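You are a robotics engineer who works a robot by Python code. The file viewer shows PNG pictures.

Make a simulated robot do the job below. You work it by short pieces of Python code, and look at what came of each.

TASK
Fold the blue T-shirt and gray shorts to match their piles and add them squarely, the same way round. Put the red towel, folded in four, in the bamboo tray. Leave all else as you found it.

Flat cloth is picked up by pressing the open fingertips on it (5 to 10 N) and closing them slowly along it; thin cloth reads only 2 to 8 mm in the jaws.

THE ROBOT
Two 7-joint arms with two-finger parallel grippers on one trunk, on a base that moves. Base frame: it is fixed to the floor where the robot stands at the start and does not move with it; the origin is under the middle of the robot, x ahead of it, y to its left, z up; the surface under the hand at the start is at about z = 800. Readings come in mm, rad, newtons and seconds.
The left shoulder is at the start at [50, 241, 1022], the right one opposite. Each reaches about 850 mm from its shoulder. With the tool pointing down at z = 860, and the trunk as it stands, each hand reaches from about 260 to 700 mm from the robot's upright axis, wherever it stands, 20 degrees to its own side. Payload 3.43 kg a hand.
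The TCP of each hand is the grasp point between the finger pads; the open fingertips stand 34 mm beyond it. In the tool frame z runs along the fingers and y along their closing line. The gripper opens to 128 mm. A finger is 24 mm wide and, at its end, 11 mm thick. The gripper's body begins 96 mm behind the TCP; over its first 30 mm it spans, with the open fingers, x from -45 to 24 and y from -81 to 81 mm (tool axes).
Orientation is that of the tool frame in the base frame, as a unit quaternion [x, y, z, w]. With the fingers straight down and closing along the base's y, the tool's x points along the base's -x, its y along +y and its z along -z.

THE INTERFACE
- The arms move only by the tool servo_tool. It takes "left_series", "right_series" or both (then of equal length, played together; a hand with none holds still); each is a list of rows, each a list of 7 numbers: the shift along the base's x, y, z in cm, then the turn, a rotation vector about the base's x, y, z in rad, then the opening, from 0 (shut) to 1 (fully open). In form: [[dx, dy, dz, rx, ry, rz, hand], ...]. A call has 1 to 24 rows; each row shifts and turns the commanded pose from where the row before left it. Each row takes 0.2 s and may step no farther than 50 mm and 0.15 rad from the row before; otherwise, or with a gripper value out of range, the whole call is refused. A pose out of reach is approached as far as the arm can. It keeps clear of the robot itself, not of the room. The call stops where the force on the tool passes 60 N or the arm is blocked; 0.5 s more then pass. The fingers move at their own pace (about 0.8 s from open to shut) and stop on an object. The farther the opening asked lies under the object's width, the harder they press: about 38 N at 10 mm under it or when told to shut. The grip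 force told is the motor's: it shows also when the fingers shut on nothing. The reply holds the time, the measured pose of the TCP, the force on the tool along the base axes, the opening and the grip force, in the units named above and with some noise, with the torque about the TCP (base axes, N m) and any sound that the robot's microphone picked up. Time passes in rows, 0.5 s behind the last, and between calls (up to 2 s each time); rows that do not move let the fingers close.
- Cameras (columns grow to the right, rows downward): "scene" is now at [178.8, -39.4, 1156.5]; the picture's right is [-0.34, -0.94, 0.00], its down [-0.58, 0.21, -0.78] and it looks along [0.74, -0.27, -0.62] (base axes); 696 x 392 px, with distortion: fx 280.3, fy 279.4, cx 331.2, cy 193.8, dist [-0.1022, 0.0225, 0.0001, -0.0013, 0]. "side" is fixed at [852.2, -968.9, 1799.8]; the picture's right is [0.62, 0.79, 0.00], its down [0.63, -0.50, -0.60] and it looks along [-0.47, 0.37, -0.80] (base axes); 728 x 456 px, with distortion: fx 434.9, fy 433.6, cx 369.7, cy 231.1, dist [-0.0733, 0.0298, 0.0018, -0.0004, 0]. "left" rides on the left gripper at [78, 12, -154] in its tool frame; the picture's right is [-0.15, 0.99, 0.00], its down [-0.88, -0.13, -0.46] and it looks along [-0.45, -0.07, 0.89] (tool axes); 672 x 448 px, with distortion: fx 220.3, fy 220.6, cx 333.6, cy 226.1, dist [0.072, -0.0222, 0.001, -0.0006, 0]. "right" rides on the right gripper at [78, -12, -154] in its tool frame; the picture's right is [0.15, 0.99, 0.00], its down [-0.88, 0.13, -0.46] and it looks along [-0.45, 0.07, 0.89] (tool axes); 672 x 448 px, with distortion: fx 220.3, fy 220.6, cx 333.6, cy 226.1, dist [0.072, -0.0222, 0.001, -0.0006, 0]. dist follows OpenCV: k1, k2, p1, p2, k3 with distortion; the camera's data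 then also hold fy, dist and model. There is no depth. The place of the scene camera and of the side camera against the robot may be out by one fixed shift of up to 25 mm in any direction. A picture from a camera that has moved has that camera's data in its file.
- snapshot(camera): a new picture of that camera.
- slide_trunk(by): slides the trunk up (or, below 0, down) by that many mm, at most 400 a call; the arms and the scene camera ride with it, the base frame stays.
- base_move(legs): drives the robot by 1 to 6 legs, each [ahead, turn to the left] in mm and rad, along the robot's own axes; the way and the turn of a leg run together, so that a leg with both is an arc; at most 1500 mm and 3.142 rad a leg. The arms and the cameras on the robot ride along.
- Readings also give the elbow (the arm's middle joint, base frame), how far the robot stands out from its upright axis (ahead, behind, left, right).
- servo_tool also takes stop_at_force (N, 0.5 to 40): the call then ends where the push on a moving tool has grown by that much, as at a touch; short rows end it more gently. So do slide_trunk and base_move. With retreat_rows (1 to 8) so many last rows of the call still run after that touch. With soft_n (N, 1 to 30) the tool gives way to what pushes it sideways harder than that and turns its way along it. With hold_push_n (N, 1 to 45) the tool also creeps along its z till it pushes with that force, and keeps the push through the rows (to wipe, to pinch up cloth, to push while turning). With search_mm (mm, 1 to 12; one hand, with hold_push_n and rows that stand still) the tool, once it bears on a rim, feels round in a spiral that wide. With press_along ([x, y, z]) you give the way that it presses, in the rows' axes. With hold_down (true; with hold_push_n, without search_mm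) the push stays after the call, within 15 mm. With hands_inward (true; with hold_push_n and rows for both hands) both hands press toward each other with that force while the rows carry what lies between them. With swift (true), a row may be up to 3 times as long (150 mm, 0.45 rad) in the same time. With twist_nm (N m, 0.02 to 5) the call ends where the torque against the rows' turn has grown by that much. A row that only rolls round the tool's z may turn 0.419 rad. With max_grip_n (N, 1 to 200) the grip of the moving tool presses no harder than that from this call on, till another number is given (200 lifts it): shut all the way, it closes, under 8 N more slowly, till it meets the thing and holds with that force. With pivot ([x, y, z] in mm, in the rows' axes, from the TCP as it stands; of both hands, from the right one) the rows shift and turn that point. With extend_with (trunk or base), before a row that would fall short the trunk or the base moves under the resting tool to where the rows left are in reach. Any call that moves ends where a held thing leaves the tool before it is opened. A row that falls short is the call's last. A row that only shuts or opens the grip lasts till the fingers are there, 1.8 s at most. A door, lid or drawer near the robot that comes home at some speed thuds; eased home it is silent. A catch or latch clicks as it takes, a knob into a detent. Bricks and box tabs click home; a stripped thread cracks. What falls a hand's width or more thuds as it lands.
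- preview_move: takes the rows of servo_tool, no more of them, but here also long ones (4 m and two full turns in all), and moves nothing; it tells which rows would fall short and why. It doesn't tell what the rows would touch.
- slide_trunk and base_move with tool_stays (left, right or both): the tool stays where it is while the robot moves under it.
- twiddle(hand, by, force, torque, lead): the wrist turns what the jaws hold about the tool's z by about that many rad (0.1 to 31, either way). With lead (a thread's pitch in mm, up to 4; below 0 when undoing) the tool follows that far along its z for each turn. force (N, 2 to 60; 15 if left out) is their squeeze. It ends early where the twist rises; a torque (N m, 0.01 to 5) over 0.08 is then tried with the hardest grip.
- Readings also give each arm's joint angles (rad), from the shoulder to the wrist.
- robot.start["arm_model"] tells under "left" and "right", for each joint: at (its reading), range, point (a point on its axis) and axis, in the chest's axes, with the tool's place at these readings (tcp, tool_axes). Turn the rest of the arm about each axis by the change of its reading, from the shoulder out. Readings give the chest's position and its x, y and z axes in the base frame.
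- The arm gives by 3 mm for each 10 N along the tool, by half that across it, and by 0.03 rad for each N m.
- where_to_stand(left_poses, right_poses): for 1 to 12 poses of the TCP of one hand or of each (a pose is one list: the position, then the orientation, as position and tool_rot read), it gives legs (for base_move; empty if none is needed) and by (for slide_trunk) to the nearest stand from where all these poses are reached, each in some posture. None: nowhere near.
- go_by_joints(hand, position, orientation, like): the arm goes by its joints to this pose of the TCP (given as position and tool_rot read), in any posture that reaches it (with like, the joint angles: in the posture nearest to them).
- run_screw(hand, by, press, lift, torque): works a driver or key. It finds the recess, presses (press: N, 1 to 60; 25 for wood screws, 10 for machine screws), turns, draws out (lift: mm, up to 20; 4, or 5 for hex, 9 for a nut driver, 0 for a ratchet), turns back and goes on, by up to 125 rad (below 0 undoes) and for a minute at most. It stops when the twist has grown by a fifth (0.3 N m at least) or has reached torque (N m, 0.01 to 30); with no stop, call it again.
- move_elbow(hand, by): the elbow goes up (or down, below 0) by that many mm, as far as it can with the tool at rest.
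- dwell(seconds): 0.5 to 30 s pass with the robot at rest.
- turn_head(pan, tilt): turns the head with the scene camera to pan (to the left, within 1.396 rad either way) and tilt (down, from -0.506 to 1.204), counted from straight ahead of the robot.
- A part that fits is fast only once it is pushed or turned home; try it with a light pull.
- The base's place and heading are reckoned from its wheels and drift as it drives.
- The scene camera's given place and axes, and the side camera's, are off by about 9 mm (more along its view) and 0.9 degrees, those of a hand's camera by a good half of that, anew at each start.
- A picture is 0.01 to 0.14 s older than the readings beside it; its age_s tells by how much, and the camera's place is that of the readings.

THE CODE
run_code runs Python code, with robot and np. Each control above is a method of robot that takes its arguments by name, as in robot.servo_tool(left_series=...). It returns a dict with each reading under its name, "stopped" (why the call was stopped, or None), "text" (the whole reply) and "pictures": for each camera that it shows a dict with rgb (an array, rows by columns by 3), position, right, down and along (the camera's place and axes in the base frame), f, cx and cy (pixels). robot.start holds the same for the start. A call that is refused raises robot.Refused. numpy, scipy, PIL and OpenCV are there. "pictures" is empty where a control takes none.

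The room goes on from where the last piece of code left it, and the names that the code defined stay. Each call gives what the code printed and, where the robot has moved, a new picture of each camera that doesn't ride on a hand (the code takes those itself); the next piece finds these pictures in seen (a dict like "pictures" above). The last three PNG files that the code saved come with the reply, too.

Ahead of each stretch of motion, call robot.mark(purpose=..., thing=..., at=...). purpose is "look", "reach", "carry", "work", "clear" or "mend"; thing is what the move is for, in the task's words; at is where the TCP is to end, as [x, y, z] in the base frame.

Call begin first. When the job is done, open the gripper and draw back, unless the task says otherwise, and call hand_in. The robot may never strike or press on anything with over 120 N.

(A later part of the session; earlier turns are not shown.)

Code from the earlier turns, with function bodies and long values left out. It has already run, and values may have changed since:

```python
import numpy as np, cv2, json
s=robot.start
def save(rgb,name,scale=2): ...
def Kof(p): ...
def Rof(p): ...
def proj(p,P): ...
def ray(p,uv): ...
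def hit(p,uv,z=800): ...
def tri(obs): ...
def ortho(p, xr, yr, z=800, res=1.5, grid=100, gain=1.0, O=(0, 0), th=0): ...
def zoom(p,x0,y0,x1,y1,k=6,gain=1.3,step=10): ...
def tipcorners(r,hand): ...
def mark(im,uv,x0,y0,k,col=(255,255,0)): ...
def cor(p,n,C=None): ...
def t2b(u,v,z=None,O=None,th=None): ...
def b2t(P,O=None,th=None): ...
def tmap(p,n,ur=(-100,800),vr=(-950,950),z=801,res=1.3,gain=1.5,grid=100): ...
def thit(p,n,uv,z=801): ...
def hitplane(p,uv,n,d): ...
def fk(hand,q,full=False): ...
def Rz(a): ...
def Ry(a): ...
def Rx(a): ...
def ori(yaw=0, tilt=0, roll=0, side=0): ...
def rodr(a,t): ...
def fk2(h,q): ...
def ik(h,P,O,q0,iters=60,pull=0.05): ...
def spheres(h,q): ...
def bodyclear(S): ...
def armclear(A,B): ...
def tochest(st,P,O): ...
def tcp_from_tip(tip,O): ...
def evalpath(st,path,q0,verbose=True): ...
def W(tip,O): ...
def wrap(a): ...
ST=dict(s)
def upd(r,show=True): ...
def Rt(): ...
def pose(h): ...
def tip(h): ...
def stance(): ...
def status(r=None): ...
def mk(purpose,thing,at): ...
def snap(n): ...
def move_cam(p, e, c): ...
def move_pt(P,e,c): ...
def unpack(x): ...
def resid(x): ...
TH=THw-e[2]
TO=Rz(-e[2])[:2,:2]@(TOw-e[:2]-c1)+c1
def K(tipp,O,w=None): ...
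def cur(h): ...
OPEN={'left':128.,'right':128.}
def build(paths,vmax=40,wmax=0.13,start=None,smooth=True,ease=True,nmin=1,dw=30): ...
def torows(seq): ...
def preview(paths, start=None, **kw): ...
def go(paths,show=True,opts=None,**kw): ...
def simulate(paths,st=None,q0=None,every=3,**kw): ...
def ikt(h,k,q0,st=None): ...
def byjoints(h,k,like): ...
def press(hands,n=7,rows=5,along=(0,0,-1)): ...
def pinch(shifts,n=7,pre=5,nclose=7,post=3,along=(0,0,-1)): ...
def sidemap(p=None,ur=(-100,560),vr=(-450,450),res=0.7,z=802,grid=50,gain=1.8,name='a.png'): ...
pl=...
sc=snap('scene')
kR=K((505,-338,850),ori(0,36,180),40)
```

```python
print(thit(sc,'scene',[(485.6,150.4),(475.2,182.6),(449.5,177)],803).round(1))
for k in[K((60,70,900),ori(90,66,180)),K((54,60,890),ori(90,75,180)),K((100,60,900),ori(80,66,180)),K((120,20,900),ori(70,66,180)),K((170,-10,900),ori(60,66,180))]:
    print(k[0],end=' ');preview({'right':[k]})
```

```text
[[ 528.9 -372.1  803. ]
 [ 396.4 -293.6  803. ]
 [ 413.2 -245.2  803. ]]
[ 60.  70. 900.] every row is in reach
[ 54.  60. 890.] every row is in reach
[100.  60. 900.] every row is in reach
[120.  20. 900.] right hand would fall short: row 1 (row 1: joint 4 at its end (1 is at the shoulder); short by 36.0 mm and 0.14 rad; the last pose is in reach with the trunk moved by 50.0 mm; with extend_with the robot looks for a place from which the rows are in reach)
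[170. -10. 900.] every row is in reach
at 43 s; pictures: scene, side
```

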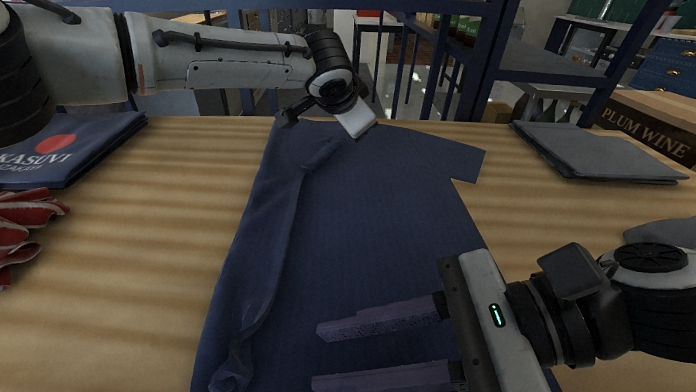

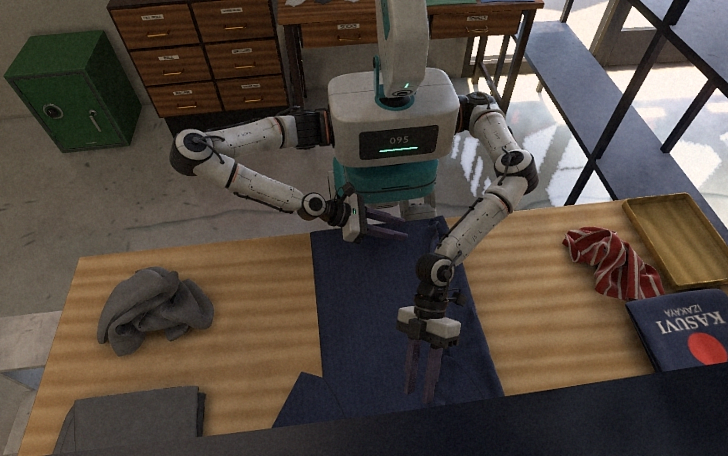

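```python
pl_=snap('left')
save(zoom(pl_,100,0,612,300,2.7,1.6),'a.png',1)
a=tmap(pl_,'left',(330,720),(-130,200),z=810,res=0.5,grid=50,gain=1.6);b=tmap(sc,'scene',(330,720),(-130,200),z=810,res=0.5,grid=50,gain=2.2)
save(np.hstack([a,b]),'b.png',1)
```

```text
at 43 s; pictures: a.png, b.png
```

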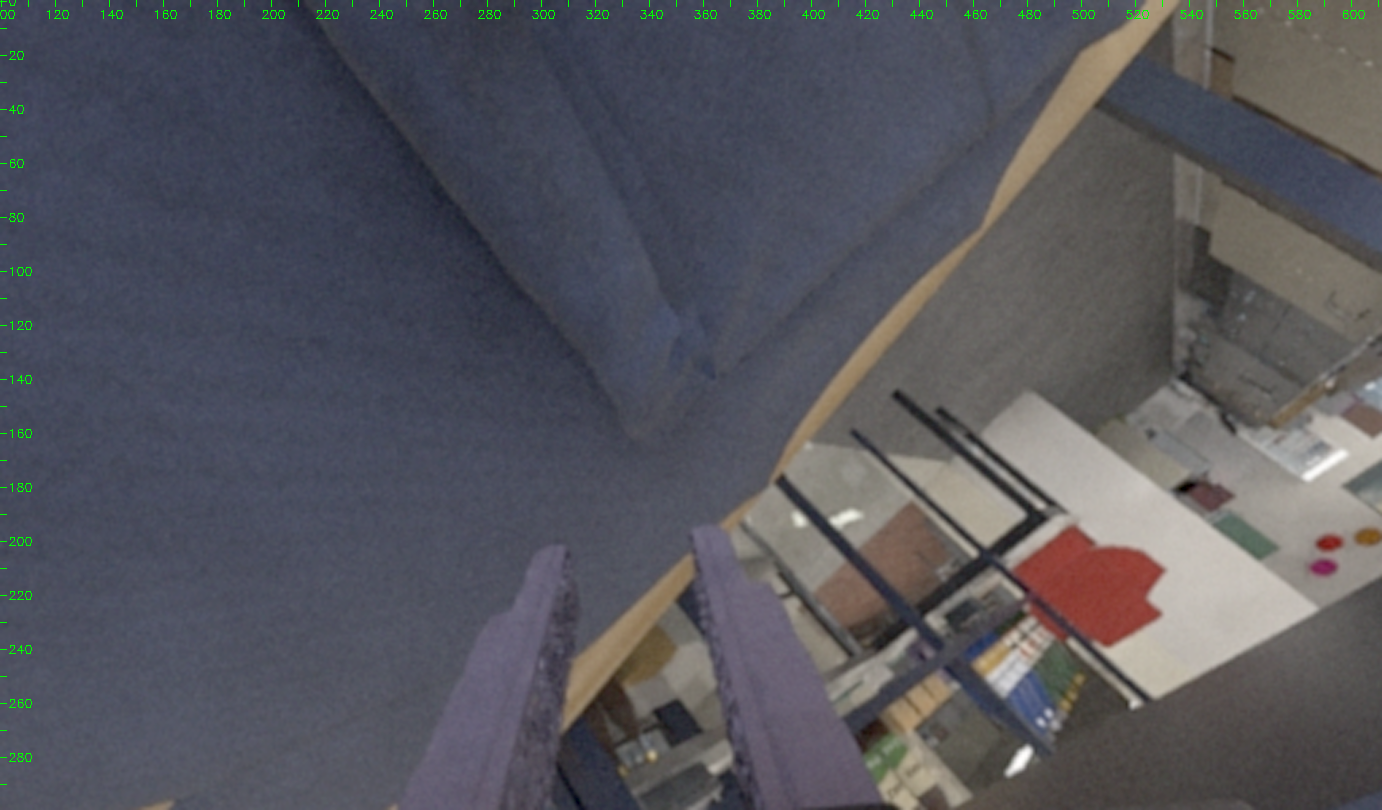

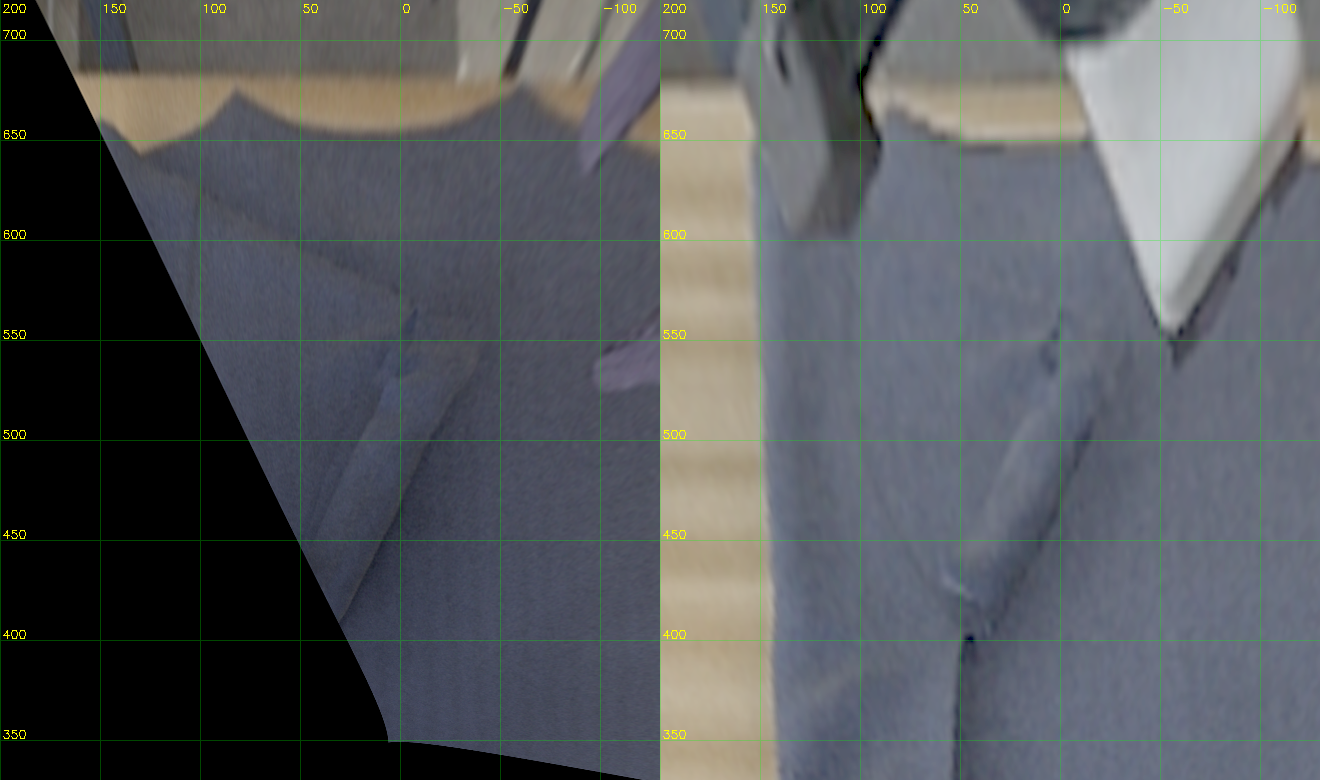

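```python
mk('work','blue T-shirt',(440,-65,840))
O=ori(-22,47,0)
pl={'left':[K((503,30,850),ori(-18,46,0),14),K((503,52,817),O,14)],'right':[K((110,0,870),ori(75,64,180)),K((170,-12,905),ori(60,66,180))]}
preview(pl)
go(pl,vmax=30,show=False)
go({'left':[K((468,-62,815.5),ori(-24,47,0),14)]},vmax=16)
pl_=snap('left');sc=snap('scene')
save(zoom(pl_,100,0,612,300,2.7,1.6),'a.png',1)
a=tmap(pl_,'left',(330,720),(-130,200),z=810,res=0.5,grid=50,gain=1.6);b=tmap(sc,'scene',(330,720),(-130,200),z=810,res=0.5,grid=50,gain=2.2)
save(np.hstack([a,b]),'b.png',1)
```

```text
every row is in reach
rows 6
TEXT: ["left joints allow a turn about the tool's z of: [4.014, -2.793]"]
l tip [467.6 -61.3 815.6] z [ 0.66 -0.3  -0.69] y [ 0.41  0.91 -0.  ] F [ 0.9 -2.5 -0.4] w 13.6 g 0.1 q [ 1.74  0.09 -1.93  1.19  1.2  -0.71  0.97] el [ 117.  257. 1069.]
r tip [ 60.9   1.6 840.8] z [ 0.08  0.88 -0.46] y [ 1.   -0.09 -0.  ] F [-3.1 -2.1 -0.1] w 38.8 g 0.0 q [ 2.2   0.99 -2.53  2.51 -2.85 -0.06  1.11] el [ -22. -491. 1114.]
stance [-232.2   -3.5    1.1 1022.2] t 45.4 out [720.0, 280.0, 320.0, 560.0]
at 45 s; pictures: scene, side, a.png, b.png
```

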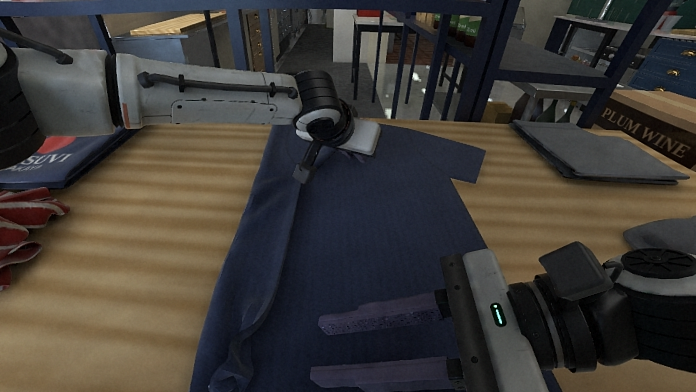

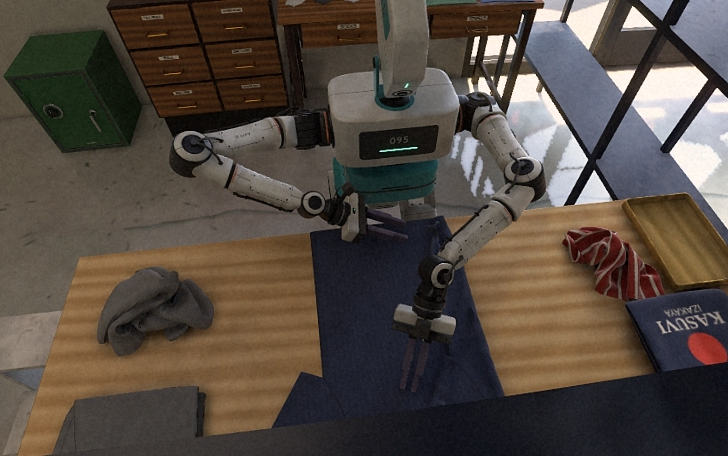

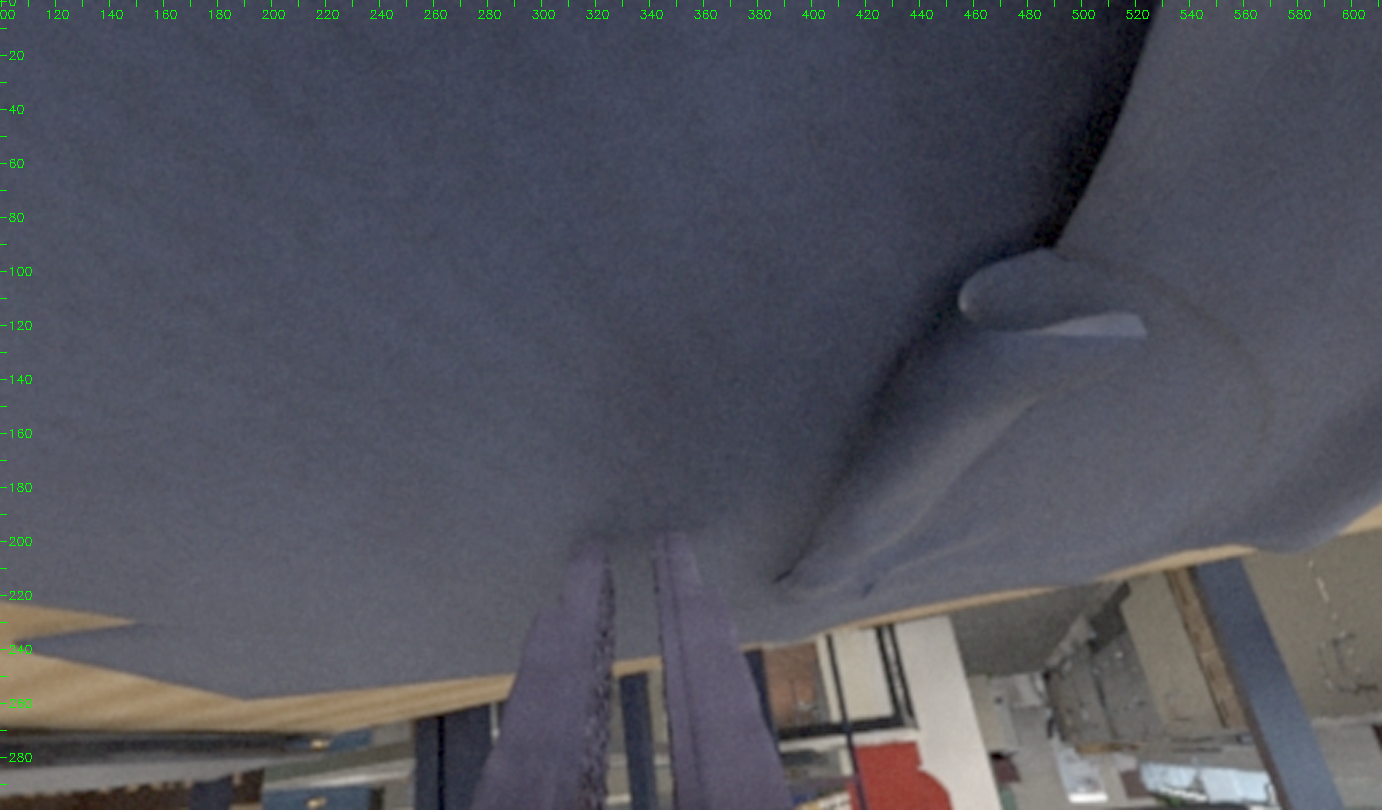

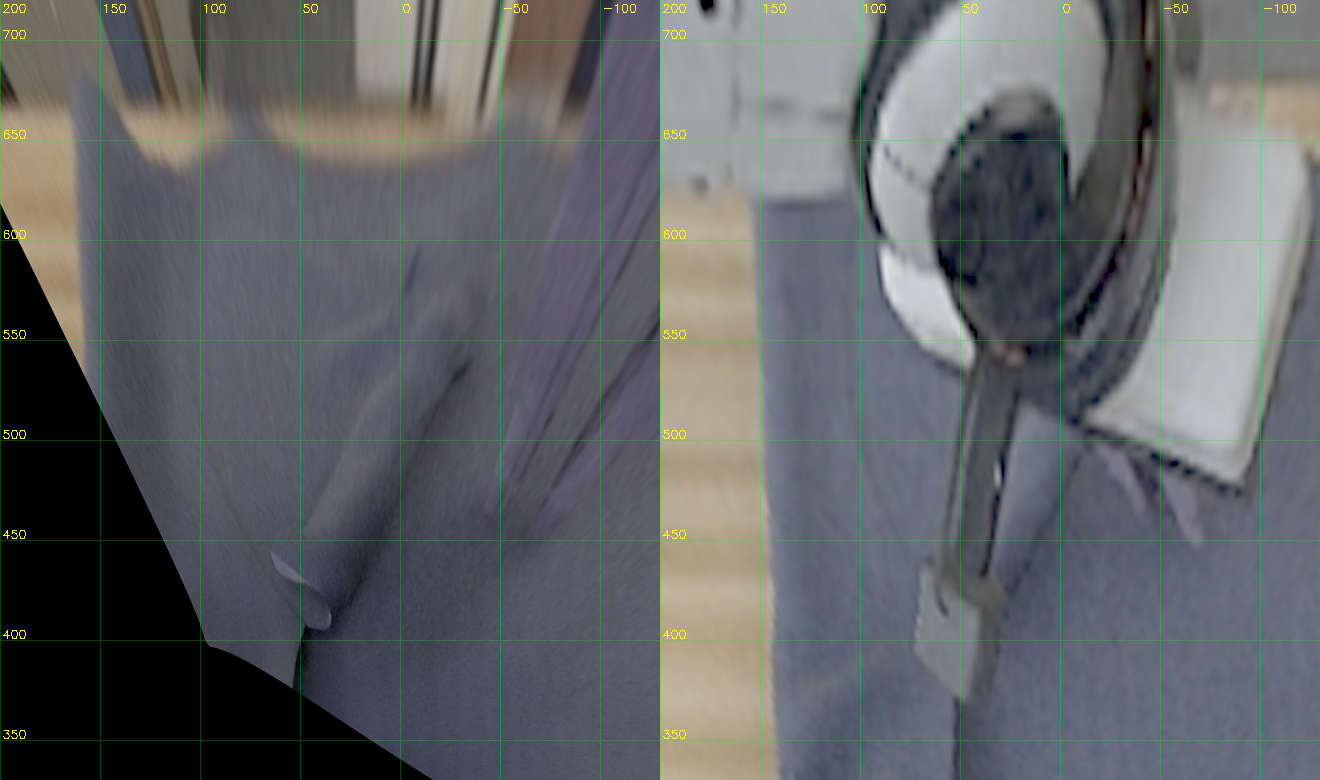

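```python
class Halt(Exception): pass
def go(paths,show=True,opts=None,check=True,**kw):
    seqs=build(paths,**kw);rows={h:torows(q) for h,q in seqs.items()};N=len(next(iter(rows.values())))
    nc=int(np.ceil(N/24));b=np.linspace(0,N,nc+1).round().astype(int)
    for i,j in zip(b[:-1],b[1:]):
        a={h+'_series':rw[i:j] for h,rw in rows.items()}
        if check:
            t=robot.preview_move(**a)['text']
            if 'every row is in reach' not in t: raise Halt('preview (rows %d-%d of %d): '%(i,j,N)+t)
        r=robot.servo_tool(**a,**(opts or {}));upd(r,False)
        for h in rows: OPEN[h]=rows[h][j-1][6]*128
        if r['stopped'] or 'out of reach' in r['text']:
            status(r)
            if opts and 'stop_at_force' in opts: return r
            raise Halt('stopped in rows %d-%d of %d'%(i,j,N))
    if show: print('rows',N);status(r)
    return r
def pv(paths,**kw):
    seqs=build(paths,**kw);rows={h:torows(q) for h,q in seqs.items()};N=len(next(iter(rows.values())))
    if N>24:
        seqs={h:[q[i] for i in np.linspace(0,N,25).round().astype(int)] for h,q in seqs.items()};rows={h:torows(q) for h,q in seqs.items()}
    print(N,robot.preview_move(**{h+'_series':rw for h,rw in rows.items()})['text'])
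def status(r=None):
    if r is not None:
        if r.get('stopped'): print('STOPPED:',r['stopped'])
        extra=[l for l in r['text'].split('\n') if l.split(':')[0] not in s and 'allow a turn' not in l]
        if extra: print('TEXT:',extra)
    for h in('left','right'):
        P,O=pose(h)
        print(h[0],'tip',tip(h).round(1),'z',O[:,2].round(2),'y',O[:,1].round(2),'F',(Rt().T@np.array(ST[h+'_wrist_force'])).round(1),'w',ST[h+'_gripper_width'],'g',ST[h+'_finger_force'],'q',np.round(ST[h+'_joint angles'],2),'el',b2t(ST[h+'_elbow']).round())
    print('stance',np.round(stance(),1),'t',ST['clock'],'out',ST['stands out'])
for k in[K((62,50,900),ori(88,68,180)),K((62,70,905),ori(88,66,180)),K((62,40,900),ori(88,78,180))]:
    pv({'right':[k]},vmax=30)
pv({'left':[K((485,-10,848),O,14),K((503,52,830),O,14),K((503,52,817),O,14),K((468,-62,815.5),O,14),K((400,-30,880),ori(-20,35))]},vmax=25)
```

```text
4 every row is in reach
5 every row is in reach
4 every row is in reach
16 every row is in reach
at 45 s; pictures: scene, side
```

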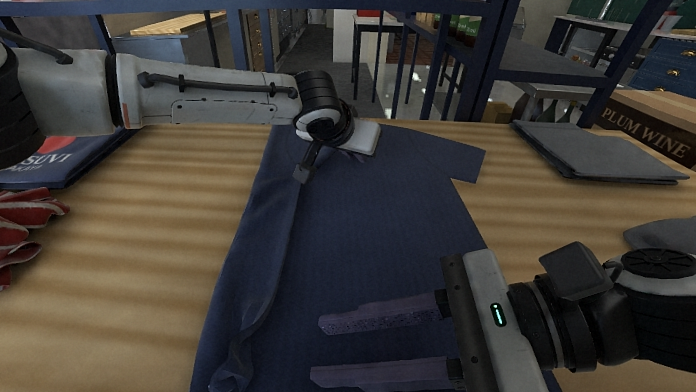

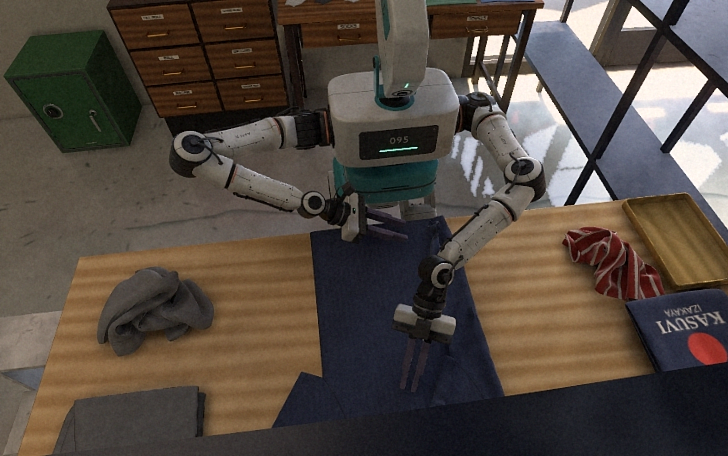

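```python
mk('work','blue T-shirt',(440,-65,840))
go({'left':[K((485,-10,850),O,14),K((500,55,832),O,14),K((500,58,817),O,14)],'right':[K((62,25,868),ori(87,66,180)),K((62,55,897),ori(88,67,180)),K((62,70,908),ori(88,66,180))]},vmax=30,show=False)
go({'left':[K((455,-58,815.5),ori(-24,47,0),14)]},vmax=16)
pl_=snap('left');sc=snap('scene')
save(zoom(pl_,100,0,612,300,2.7,1.6),'a.png',1)
a=tmap(pl_,'left',(330,720),(-130,200),z=810,res=0.5,grid=50,gain=1.6);b=tmap(sc,'scene',(330,720),(-130,200),z=810,res=0.5,grid=50,gain=2.2)
save(np.hstack([a,b]),'b.png',1)
```

```text
rows 9
l tip [455.  -57.9 815.8] z [ 0.67 -0.29 -0.68] y [ 0.4   0.92 -0.  ] F [ 1.2 -1.8  0.2] w 13.6 g 0.0 q [ 1.75  0.13 -1.93  1.27  1.14 -0.74  1.04] el [ 116.  267. 1071.]
r tip [ 61.8  70.1 908.3] z [ 0.03  0.91 -0.4 ] y [ 1.   -0.04  0.  ] F [-1.6 -1.6 -0.5] w 38.8 g 0.0 q [ 2.17  0.8  -2.22  2.45 -2.42 -0.03  0.96] el [  16. -448. 1141.]
stance [-232.2   -3.5    1.1 1022.1] t 49.4 out [700.0, 280.0, 330.0, 520.0]
at 49 s; pictures: scene, side, a.png, b.png
```

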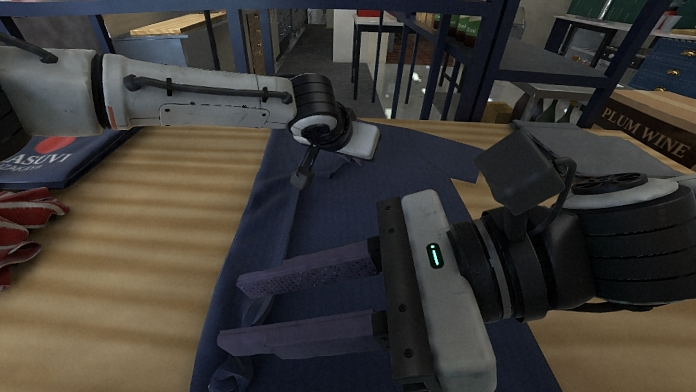

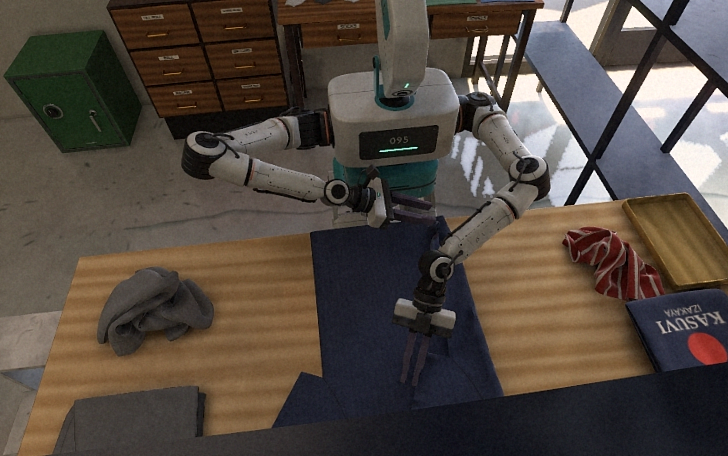

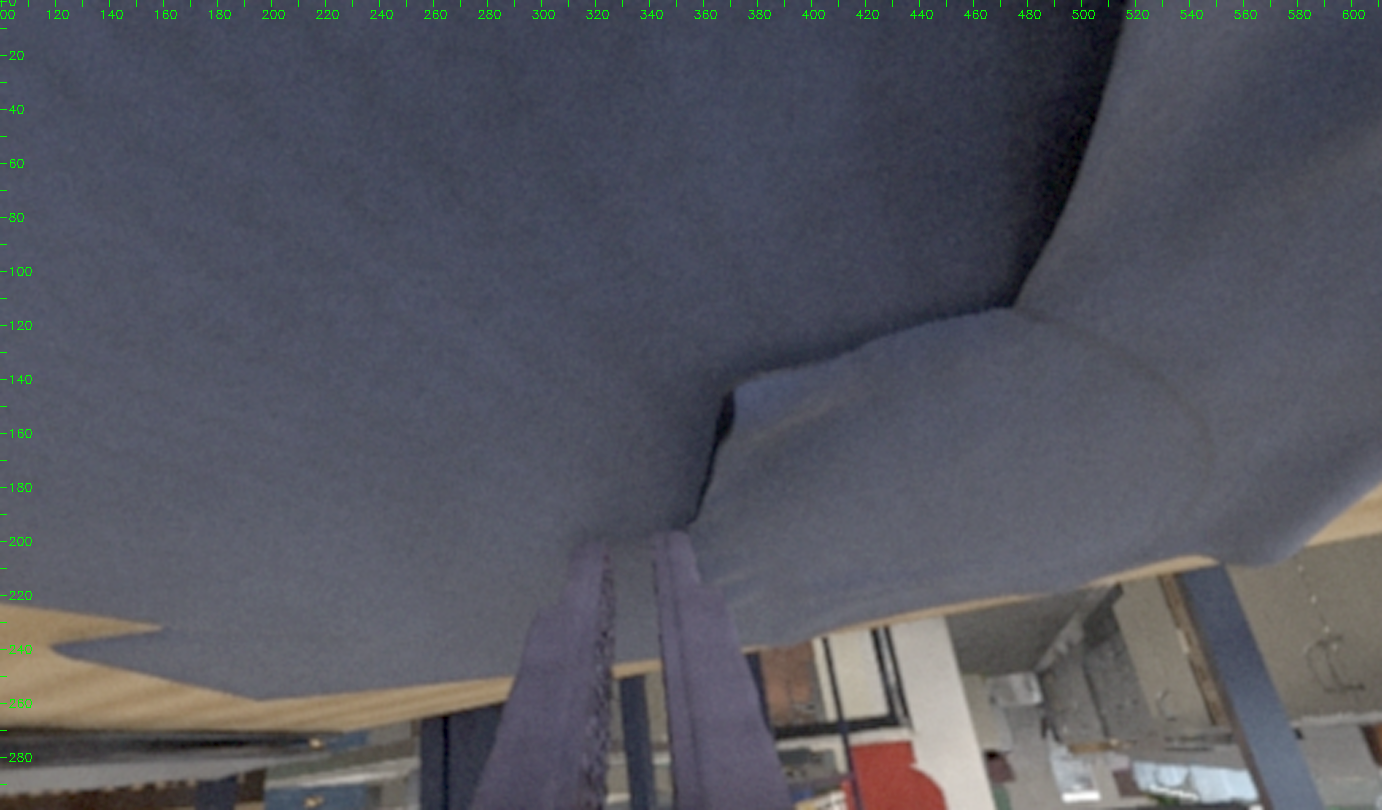

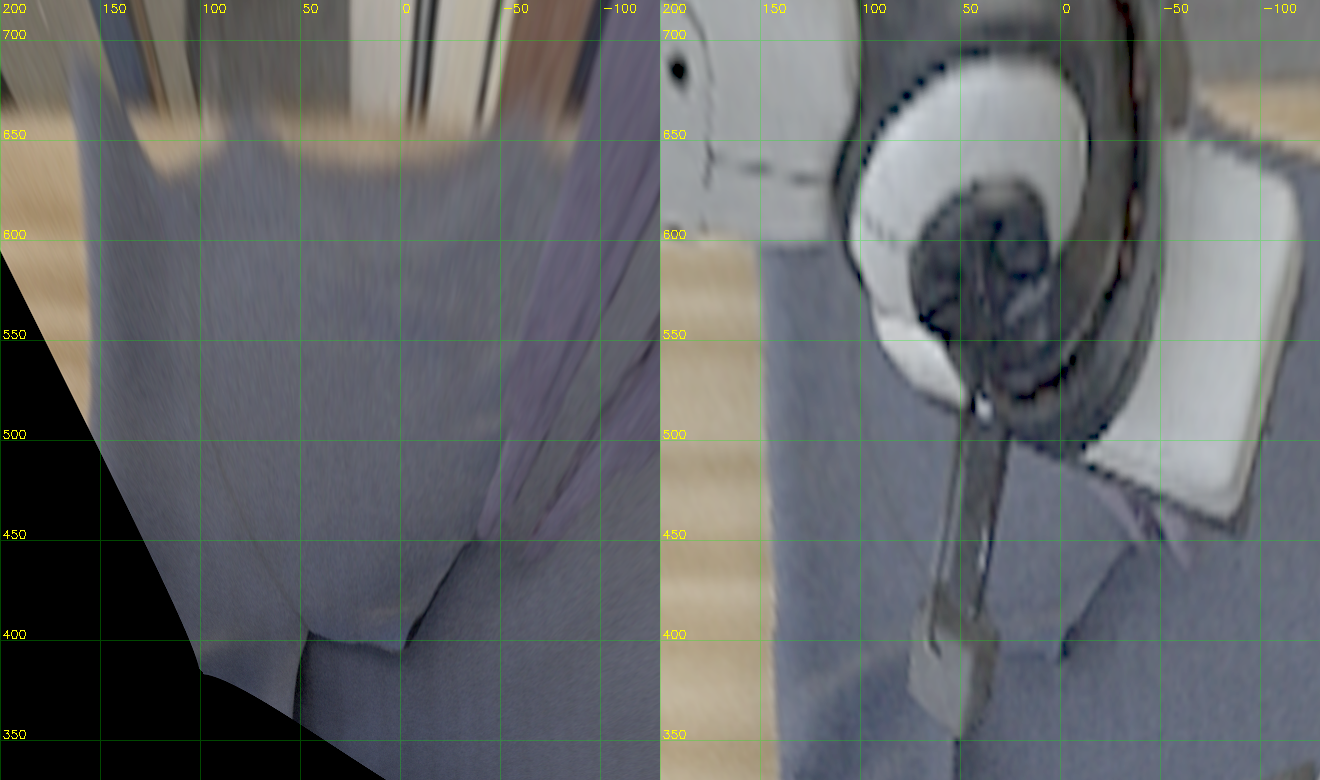

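```python
mk('reach','blue T-shirt',(240,190,930))
go({'left':[K((430,-20,860),ori(-20,42),10),K((240,190,900),ori(0,8),4)]},vmax=45,show=False)
kR=K((490,-335,885),ori(0,36,180))
qr,ep,er=ikt('right',kR,[1.8,0.65,-1.9,1.06,-1.6,0.85,0.47]);print(qr.round(2),ep,er)
mk('reach','blue T-shirt',(470,-335,912))
byjoints('right',kR,qr)
pl_=snap('left');pr_=snap('right');sc=snap('scene')
save(zoom(pl_,130,0,480,200,4,1.6),'a.png',1)
save(zoom(pr_,0,0,672,330,2,1.8),'b.png',1)
sidemap(vr=(-420,300),name='c.png');
```

```text
[ 1.77  0.79 -1.64  1.22 -1.75  1.12  0.5 ] 2.0495186137532011e-13 2.069922390386338e-16
l tip [240.2 189.6 900. ] z [ 0.14 -0.   -0.99] y [ 0.  1. -0.] F [-1.2 -0.9  1.8] w 4.5 g 0.1 q [ 2.12  0.7  -1.84  1.75  1.88 -1.52  0.98] el [  22.  430. 1150.]
r tip [ 490.3 -334.9  884.9] z [ 0.58  0.   -0.81] y [-0. -1. -0.] F [-0.1  0.2  0.1] w 38.8 g 0.1 q [ 1.77  0.78 -1.65  1.18 -1.74  1.12  0.48] el [  53. -439. 1068.]
stance [-232.2   -3.5    1.1 1023.3] t 54.3 out [730.0, 280.0, 490.0, 500.0]
at 54 s; pictures: scene, side, a.png, b.png, c.png
```

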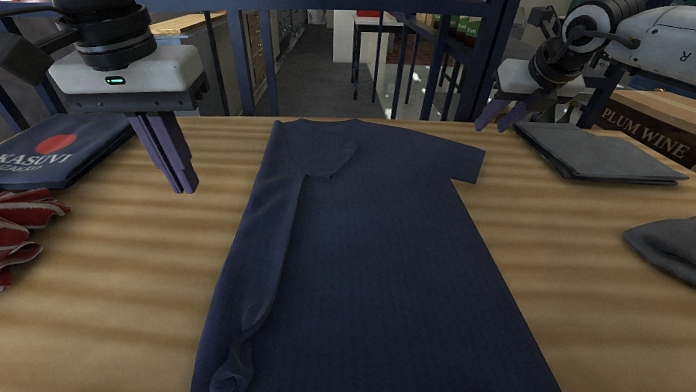

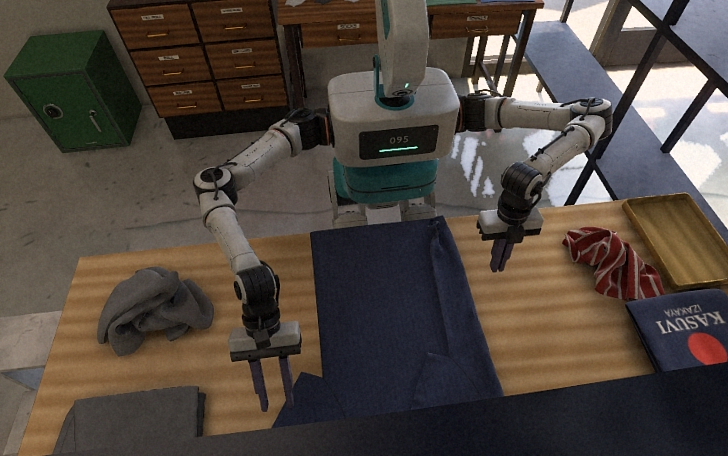

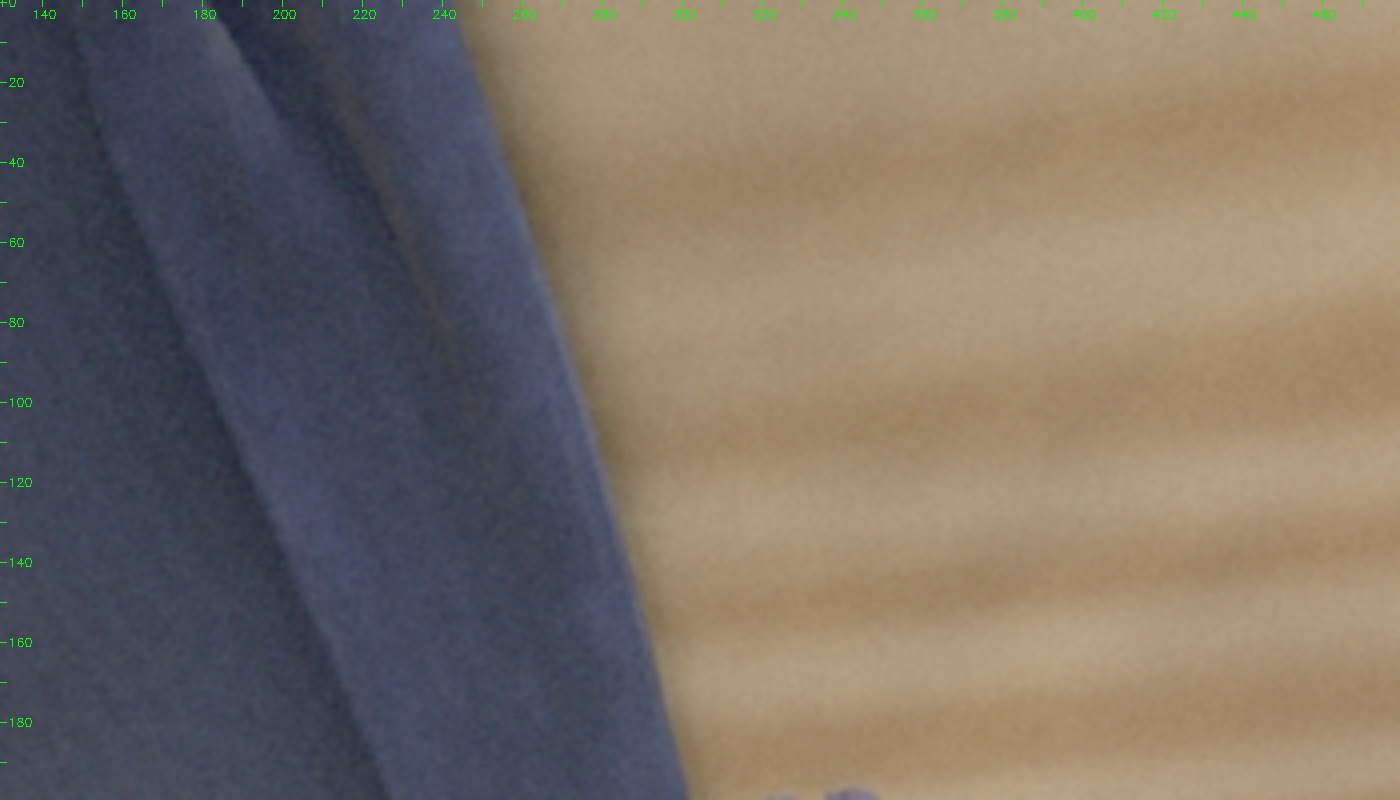

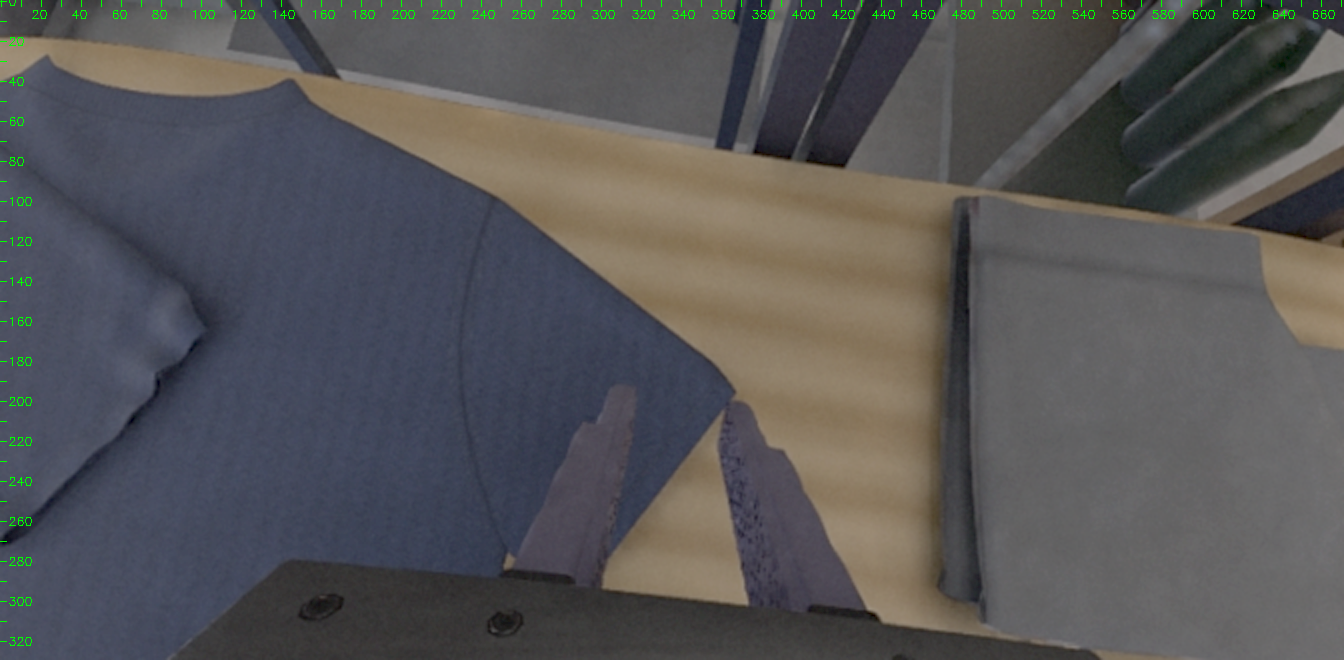

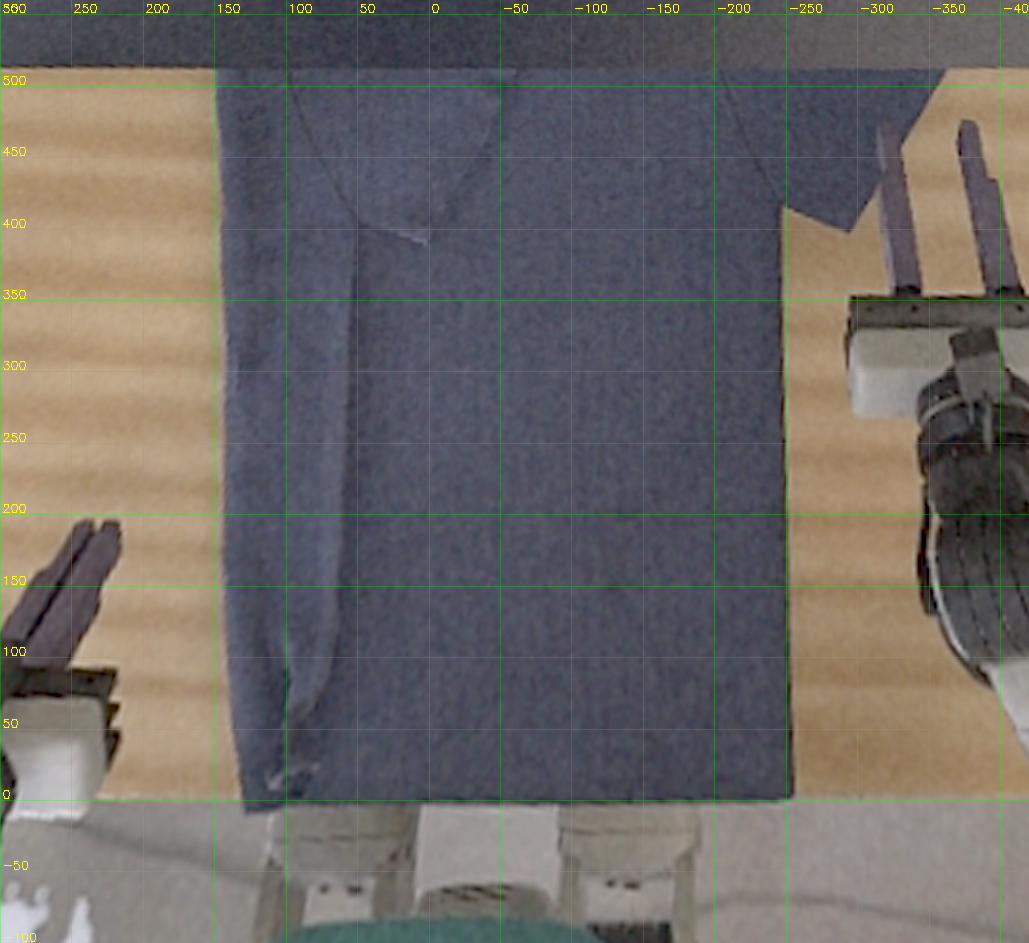

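```python
PSH=pr_;FR_SH=(TO.copy(),TH)
print('sleeve tip',thit(pr_,'right',[(367.5,196),(247,98)],803).round(1))
save(tmap(pr_,'right',(380,720),(-860,-460),z=826,res=0.4,grid=50,gain=1.5),'b.png',1)
mk('reach','blue T-shirt',(40,125,890))
go({'left':[K((110,150,885),ori(-50,5,0),20),K((40,124,852),ori(-90,3,0),24)]},vmax=40)
pl_=snap('left')
save(zoom(pl_,180,60,530,290,4,1.6),'a.png',1)
```

```text
sleeve tip [[ 532.2 -375.5  803. ]
 [ 640.8 -203.8  803. ]]
rows 14
l tip [ 39.9 124.8 852. ] z [-0.   -0.05 -1.  ] y [ 1.  0. -0.] F [1.1 0.2 0.5] w 24.8 g 0.1 q [ 2.01  0.74 -1.6   2.35  1.99 -1.48  0.01] el [  26.  438. 1125.]
r tip [ 490.3 -334.8  885.1] z [ 0.58 -0.   -0.81] y [-0. -1.  0.] F [-1.3  0.   0. ] w 38.8 g 0.1 q [ 1.77  0.78 -1.65  1.18 -1.74  1.12  0.48] el [  53. -439. 1068.]
stance [-232.2   -3.5    1.1 1022.1] t 57.6 out [730.0, 280.0, 490.0, 500.0]
at 58 s; pictures: scene, side, b.png, a.png
```

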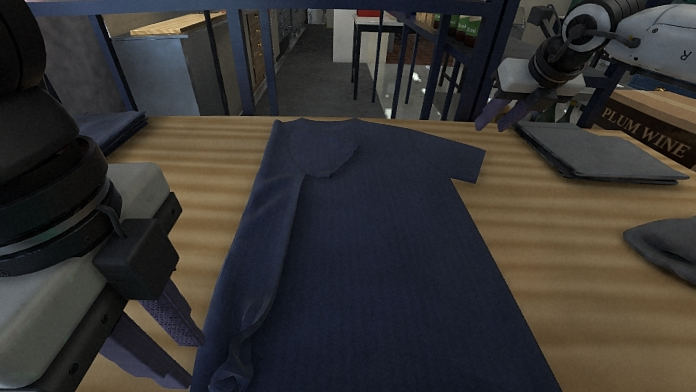

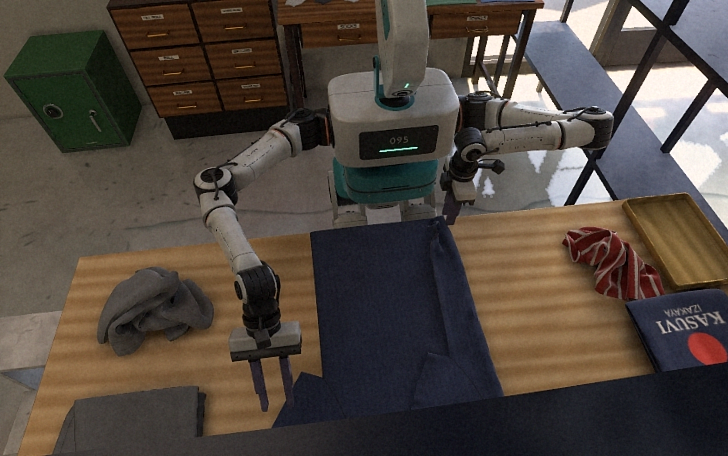

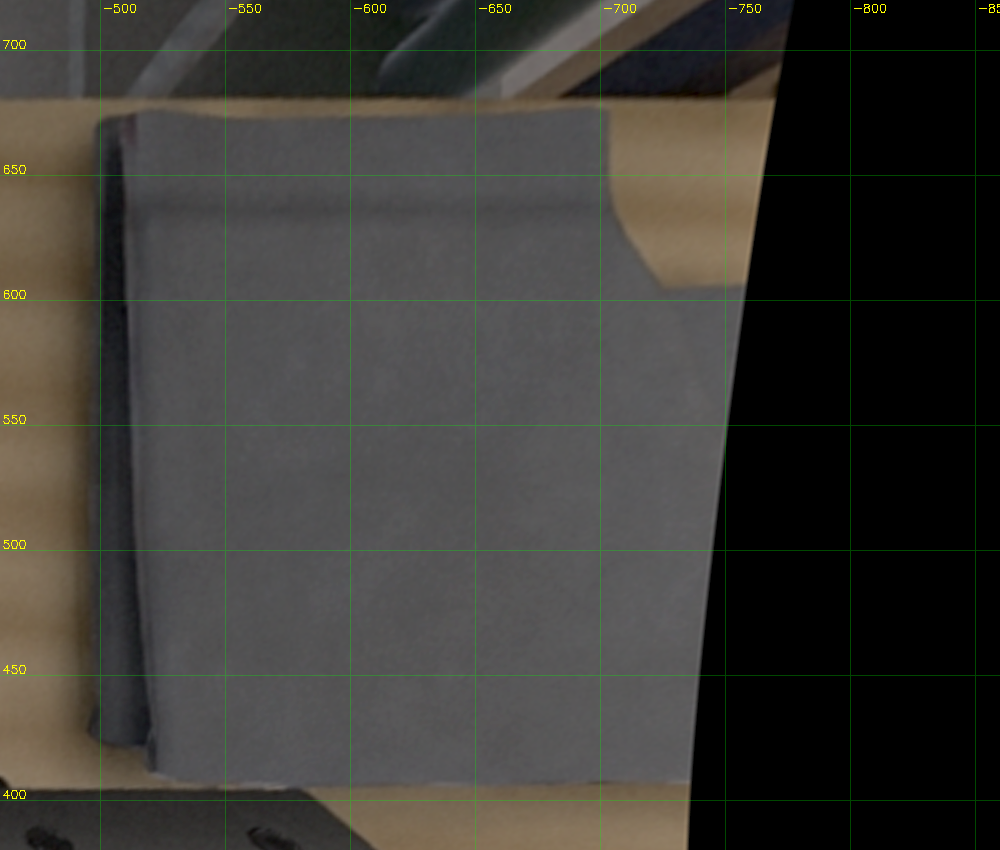

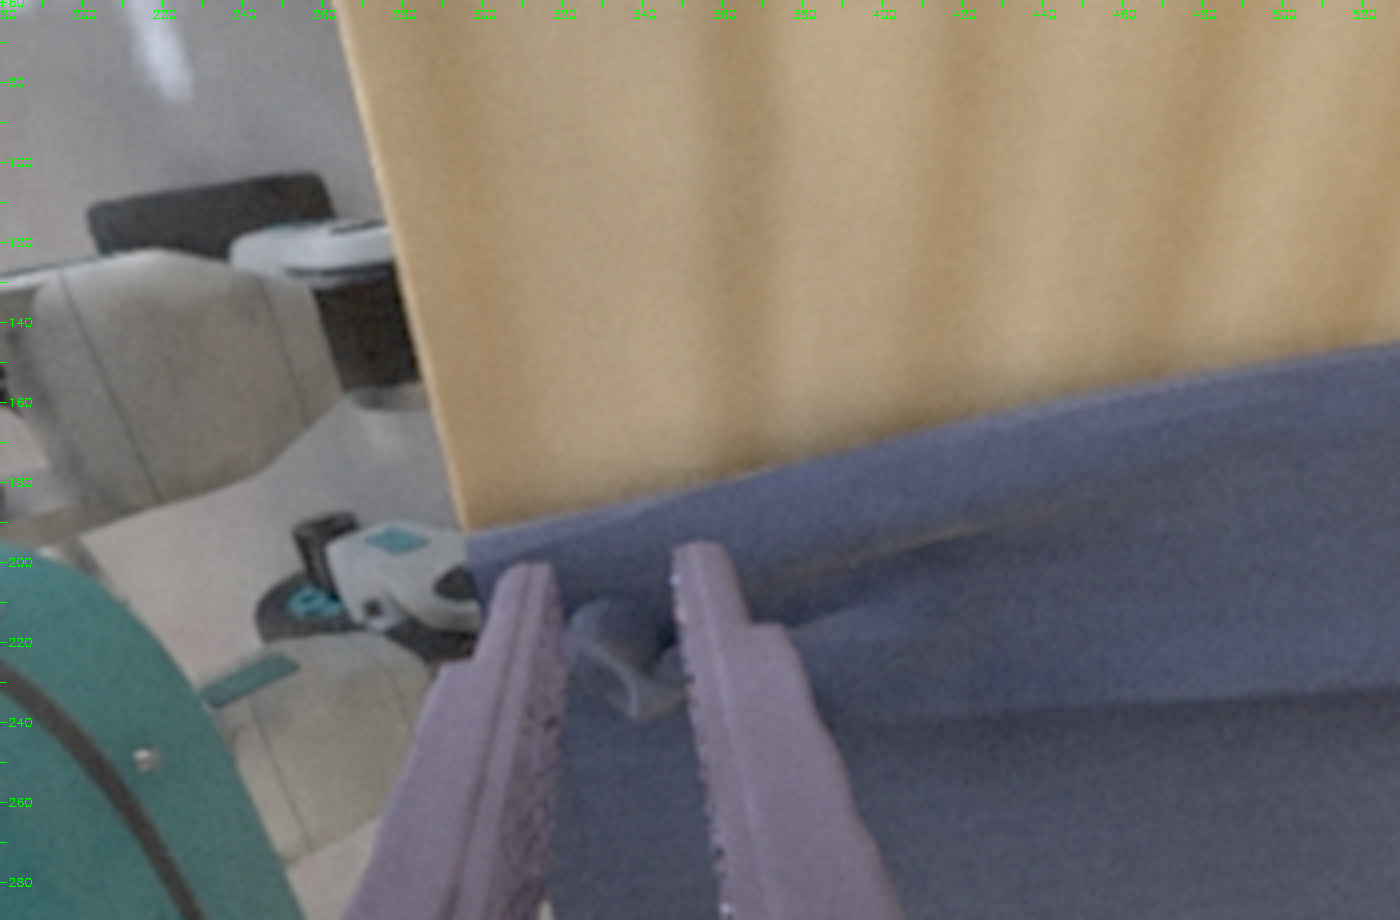

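```python
mk('work','blue T-shirt',(32,-20,850))
O=ori(-90,3,0)
go({'left':[K((38,126,811),O,18)]},vmax=22,show=False)
go({'left':[K((37,100,808.5),O,18),K((30,10,807.5),O,18),K((32,-30,822),ori(-90,6,0),22)]},vmax=17)
pl_=snap('left')
save(zoom(pl_,180,0,530,230,4,1.6),'a.png',1)
sidemap(vr=(-300,300),ur=(-60,300),res=0.5,name='c.png');
```

```text
rows 11
l tip [ 32.6 -30.5 821.7] z [ 0.   -0.11 -0.99] y [1. 0. 0.] F [-0.9  0.9  1.1] w 21.7 g 0.1 q [ 1.94  0.2  -1.62  2.11  1.86 -1.31  0.29] el [  97.  289. 1131.]
r tip [ 490.3 -334.8  885. ] z [ 0.58 -0.   -0.81] y [-0. -1.  0.] F [-0.8  0.1  0.2] w 38.8 g 0.1 q [ 1.77  0.78 -1.65  1.18 -1.74  1.12  0.48] el [  53. -439. 1068.]
stance [-232.2   -3.5    1.1 1022. ] t 61.2 out [730.0, 280.0, 340.0, 500.0]
at 61 s; pictures: scene, side, a.png, c.png
```

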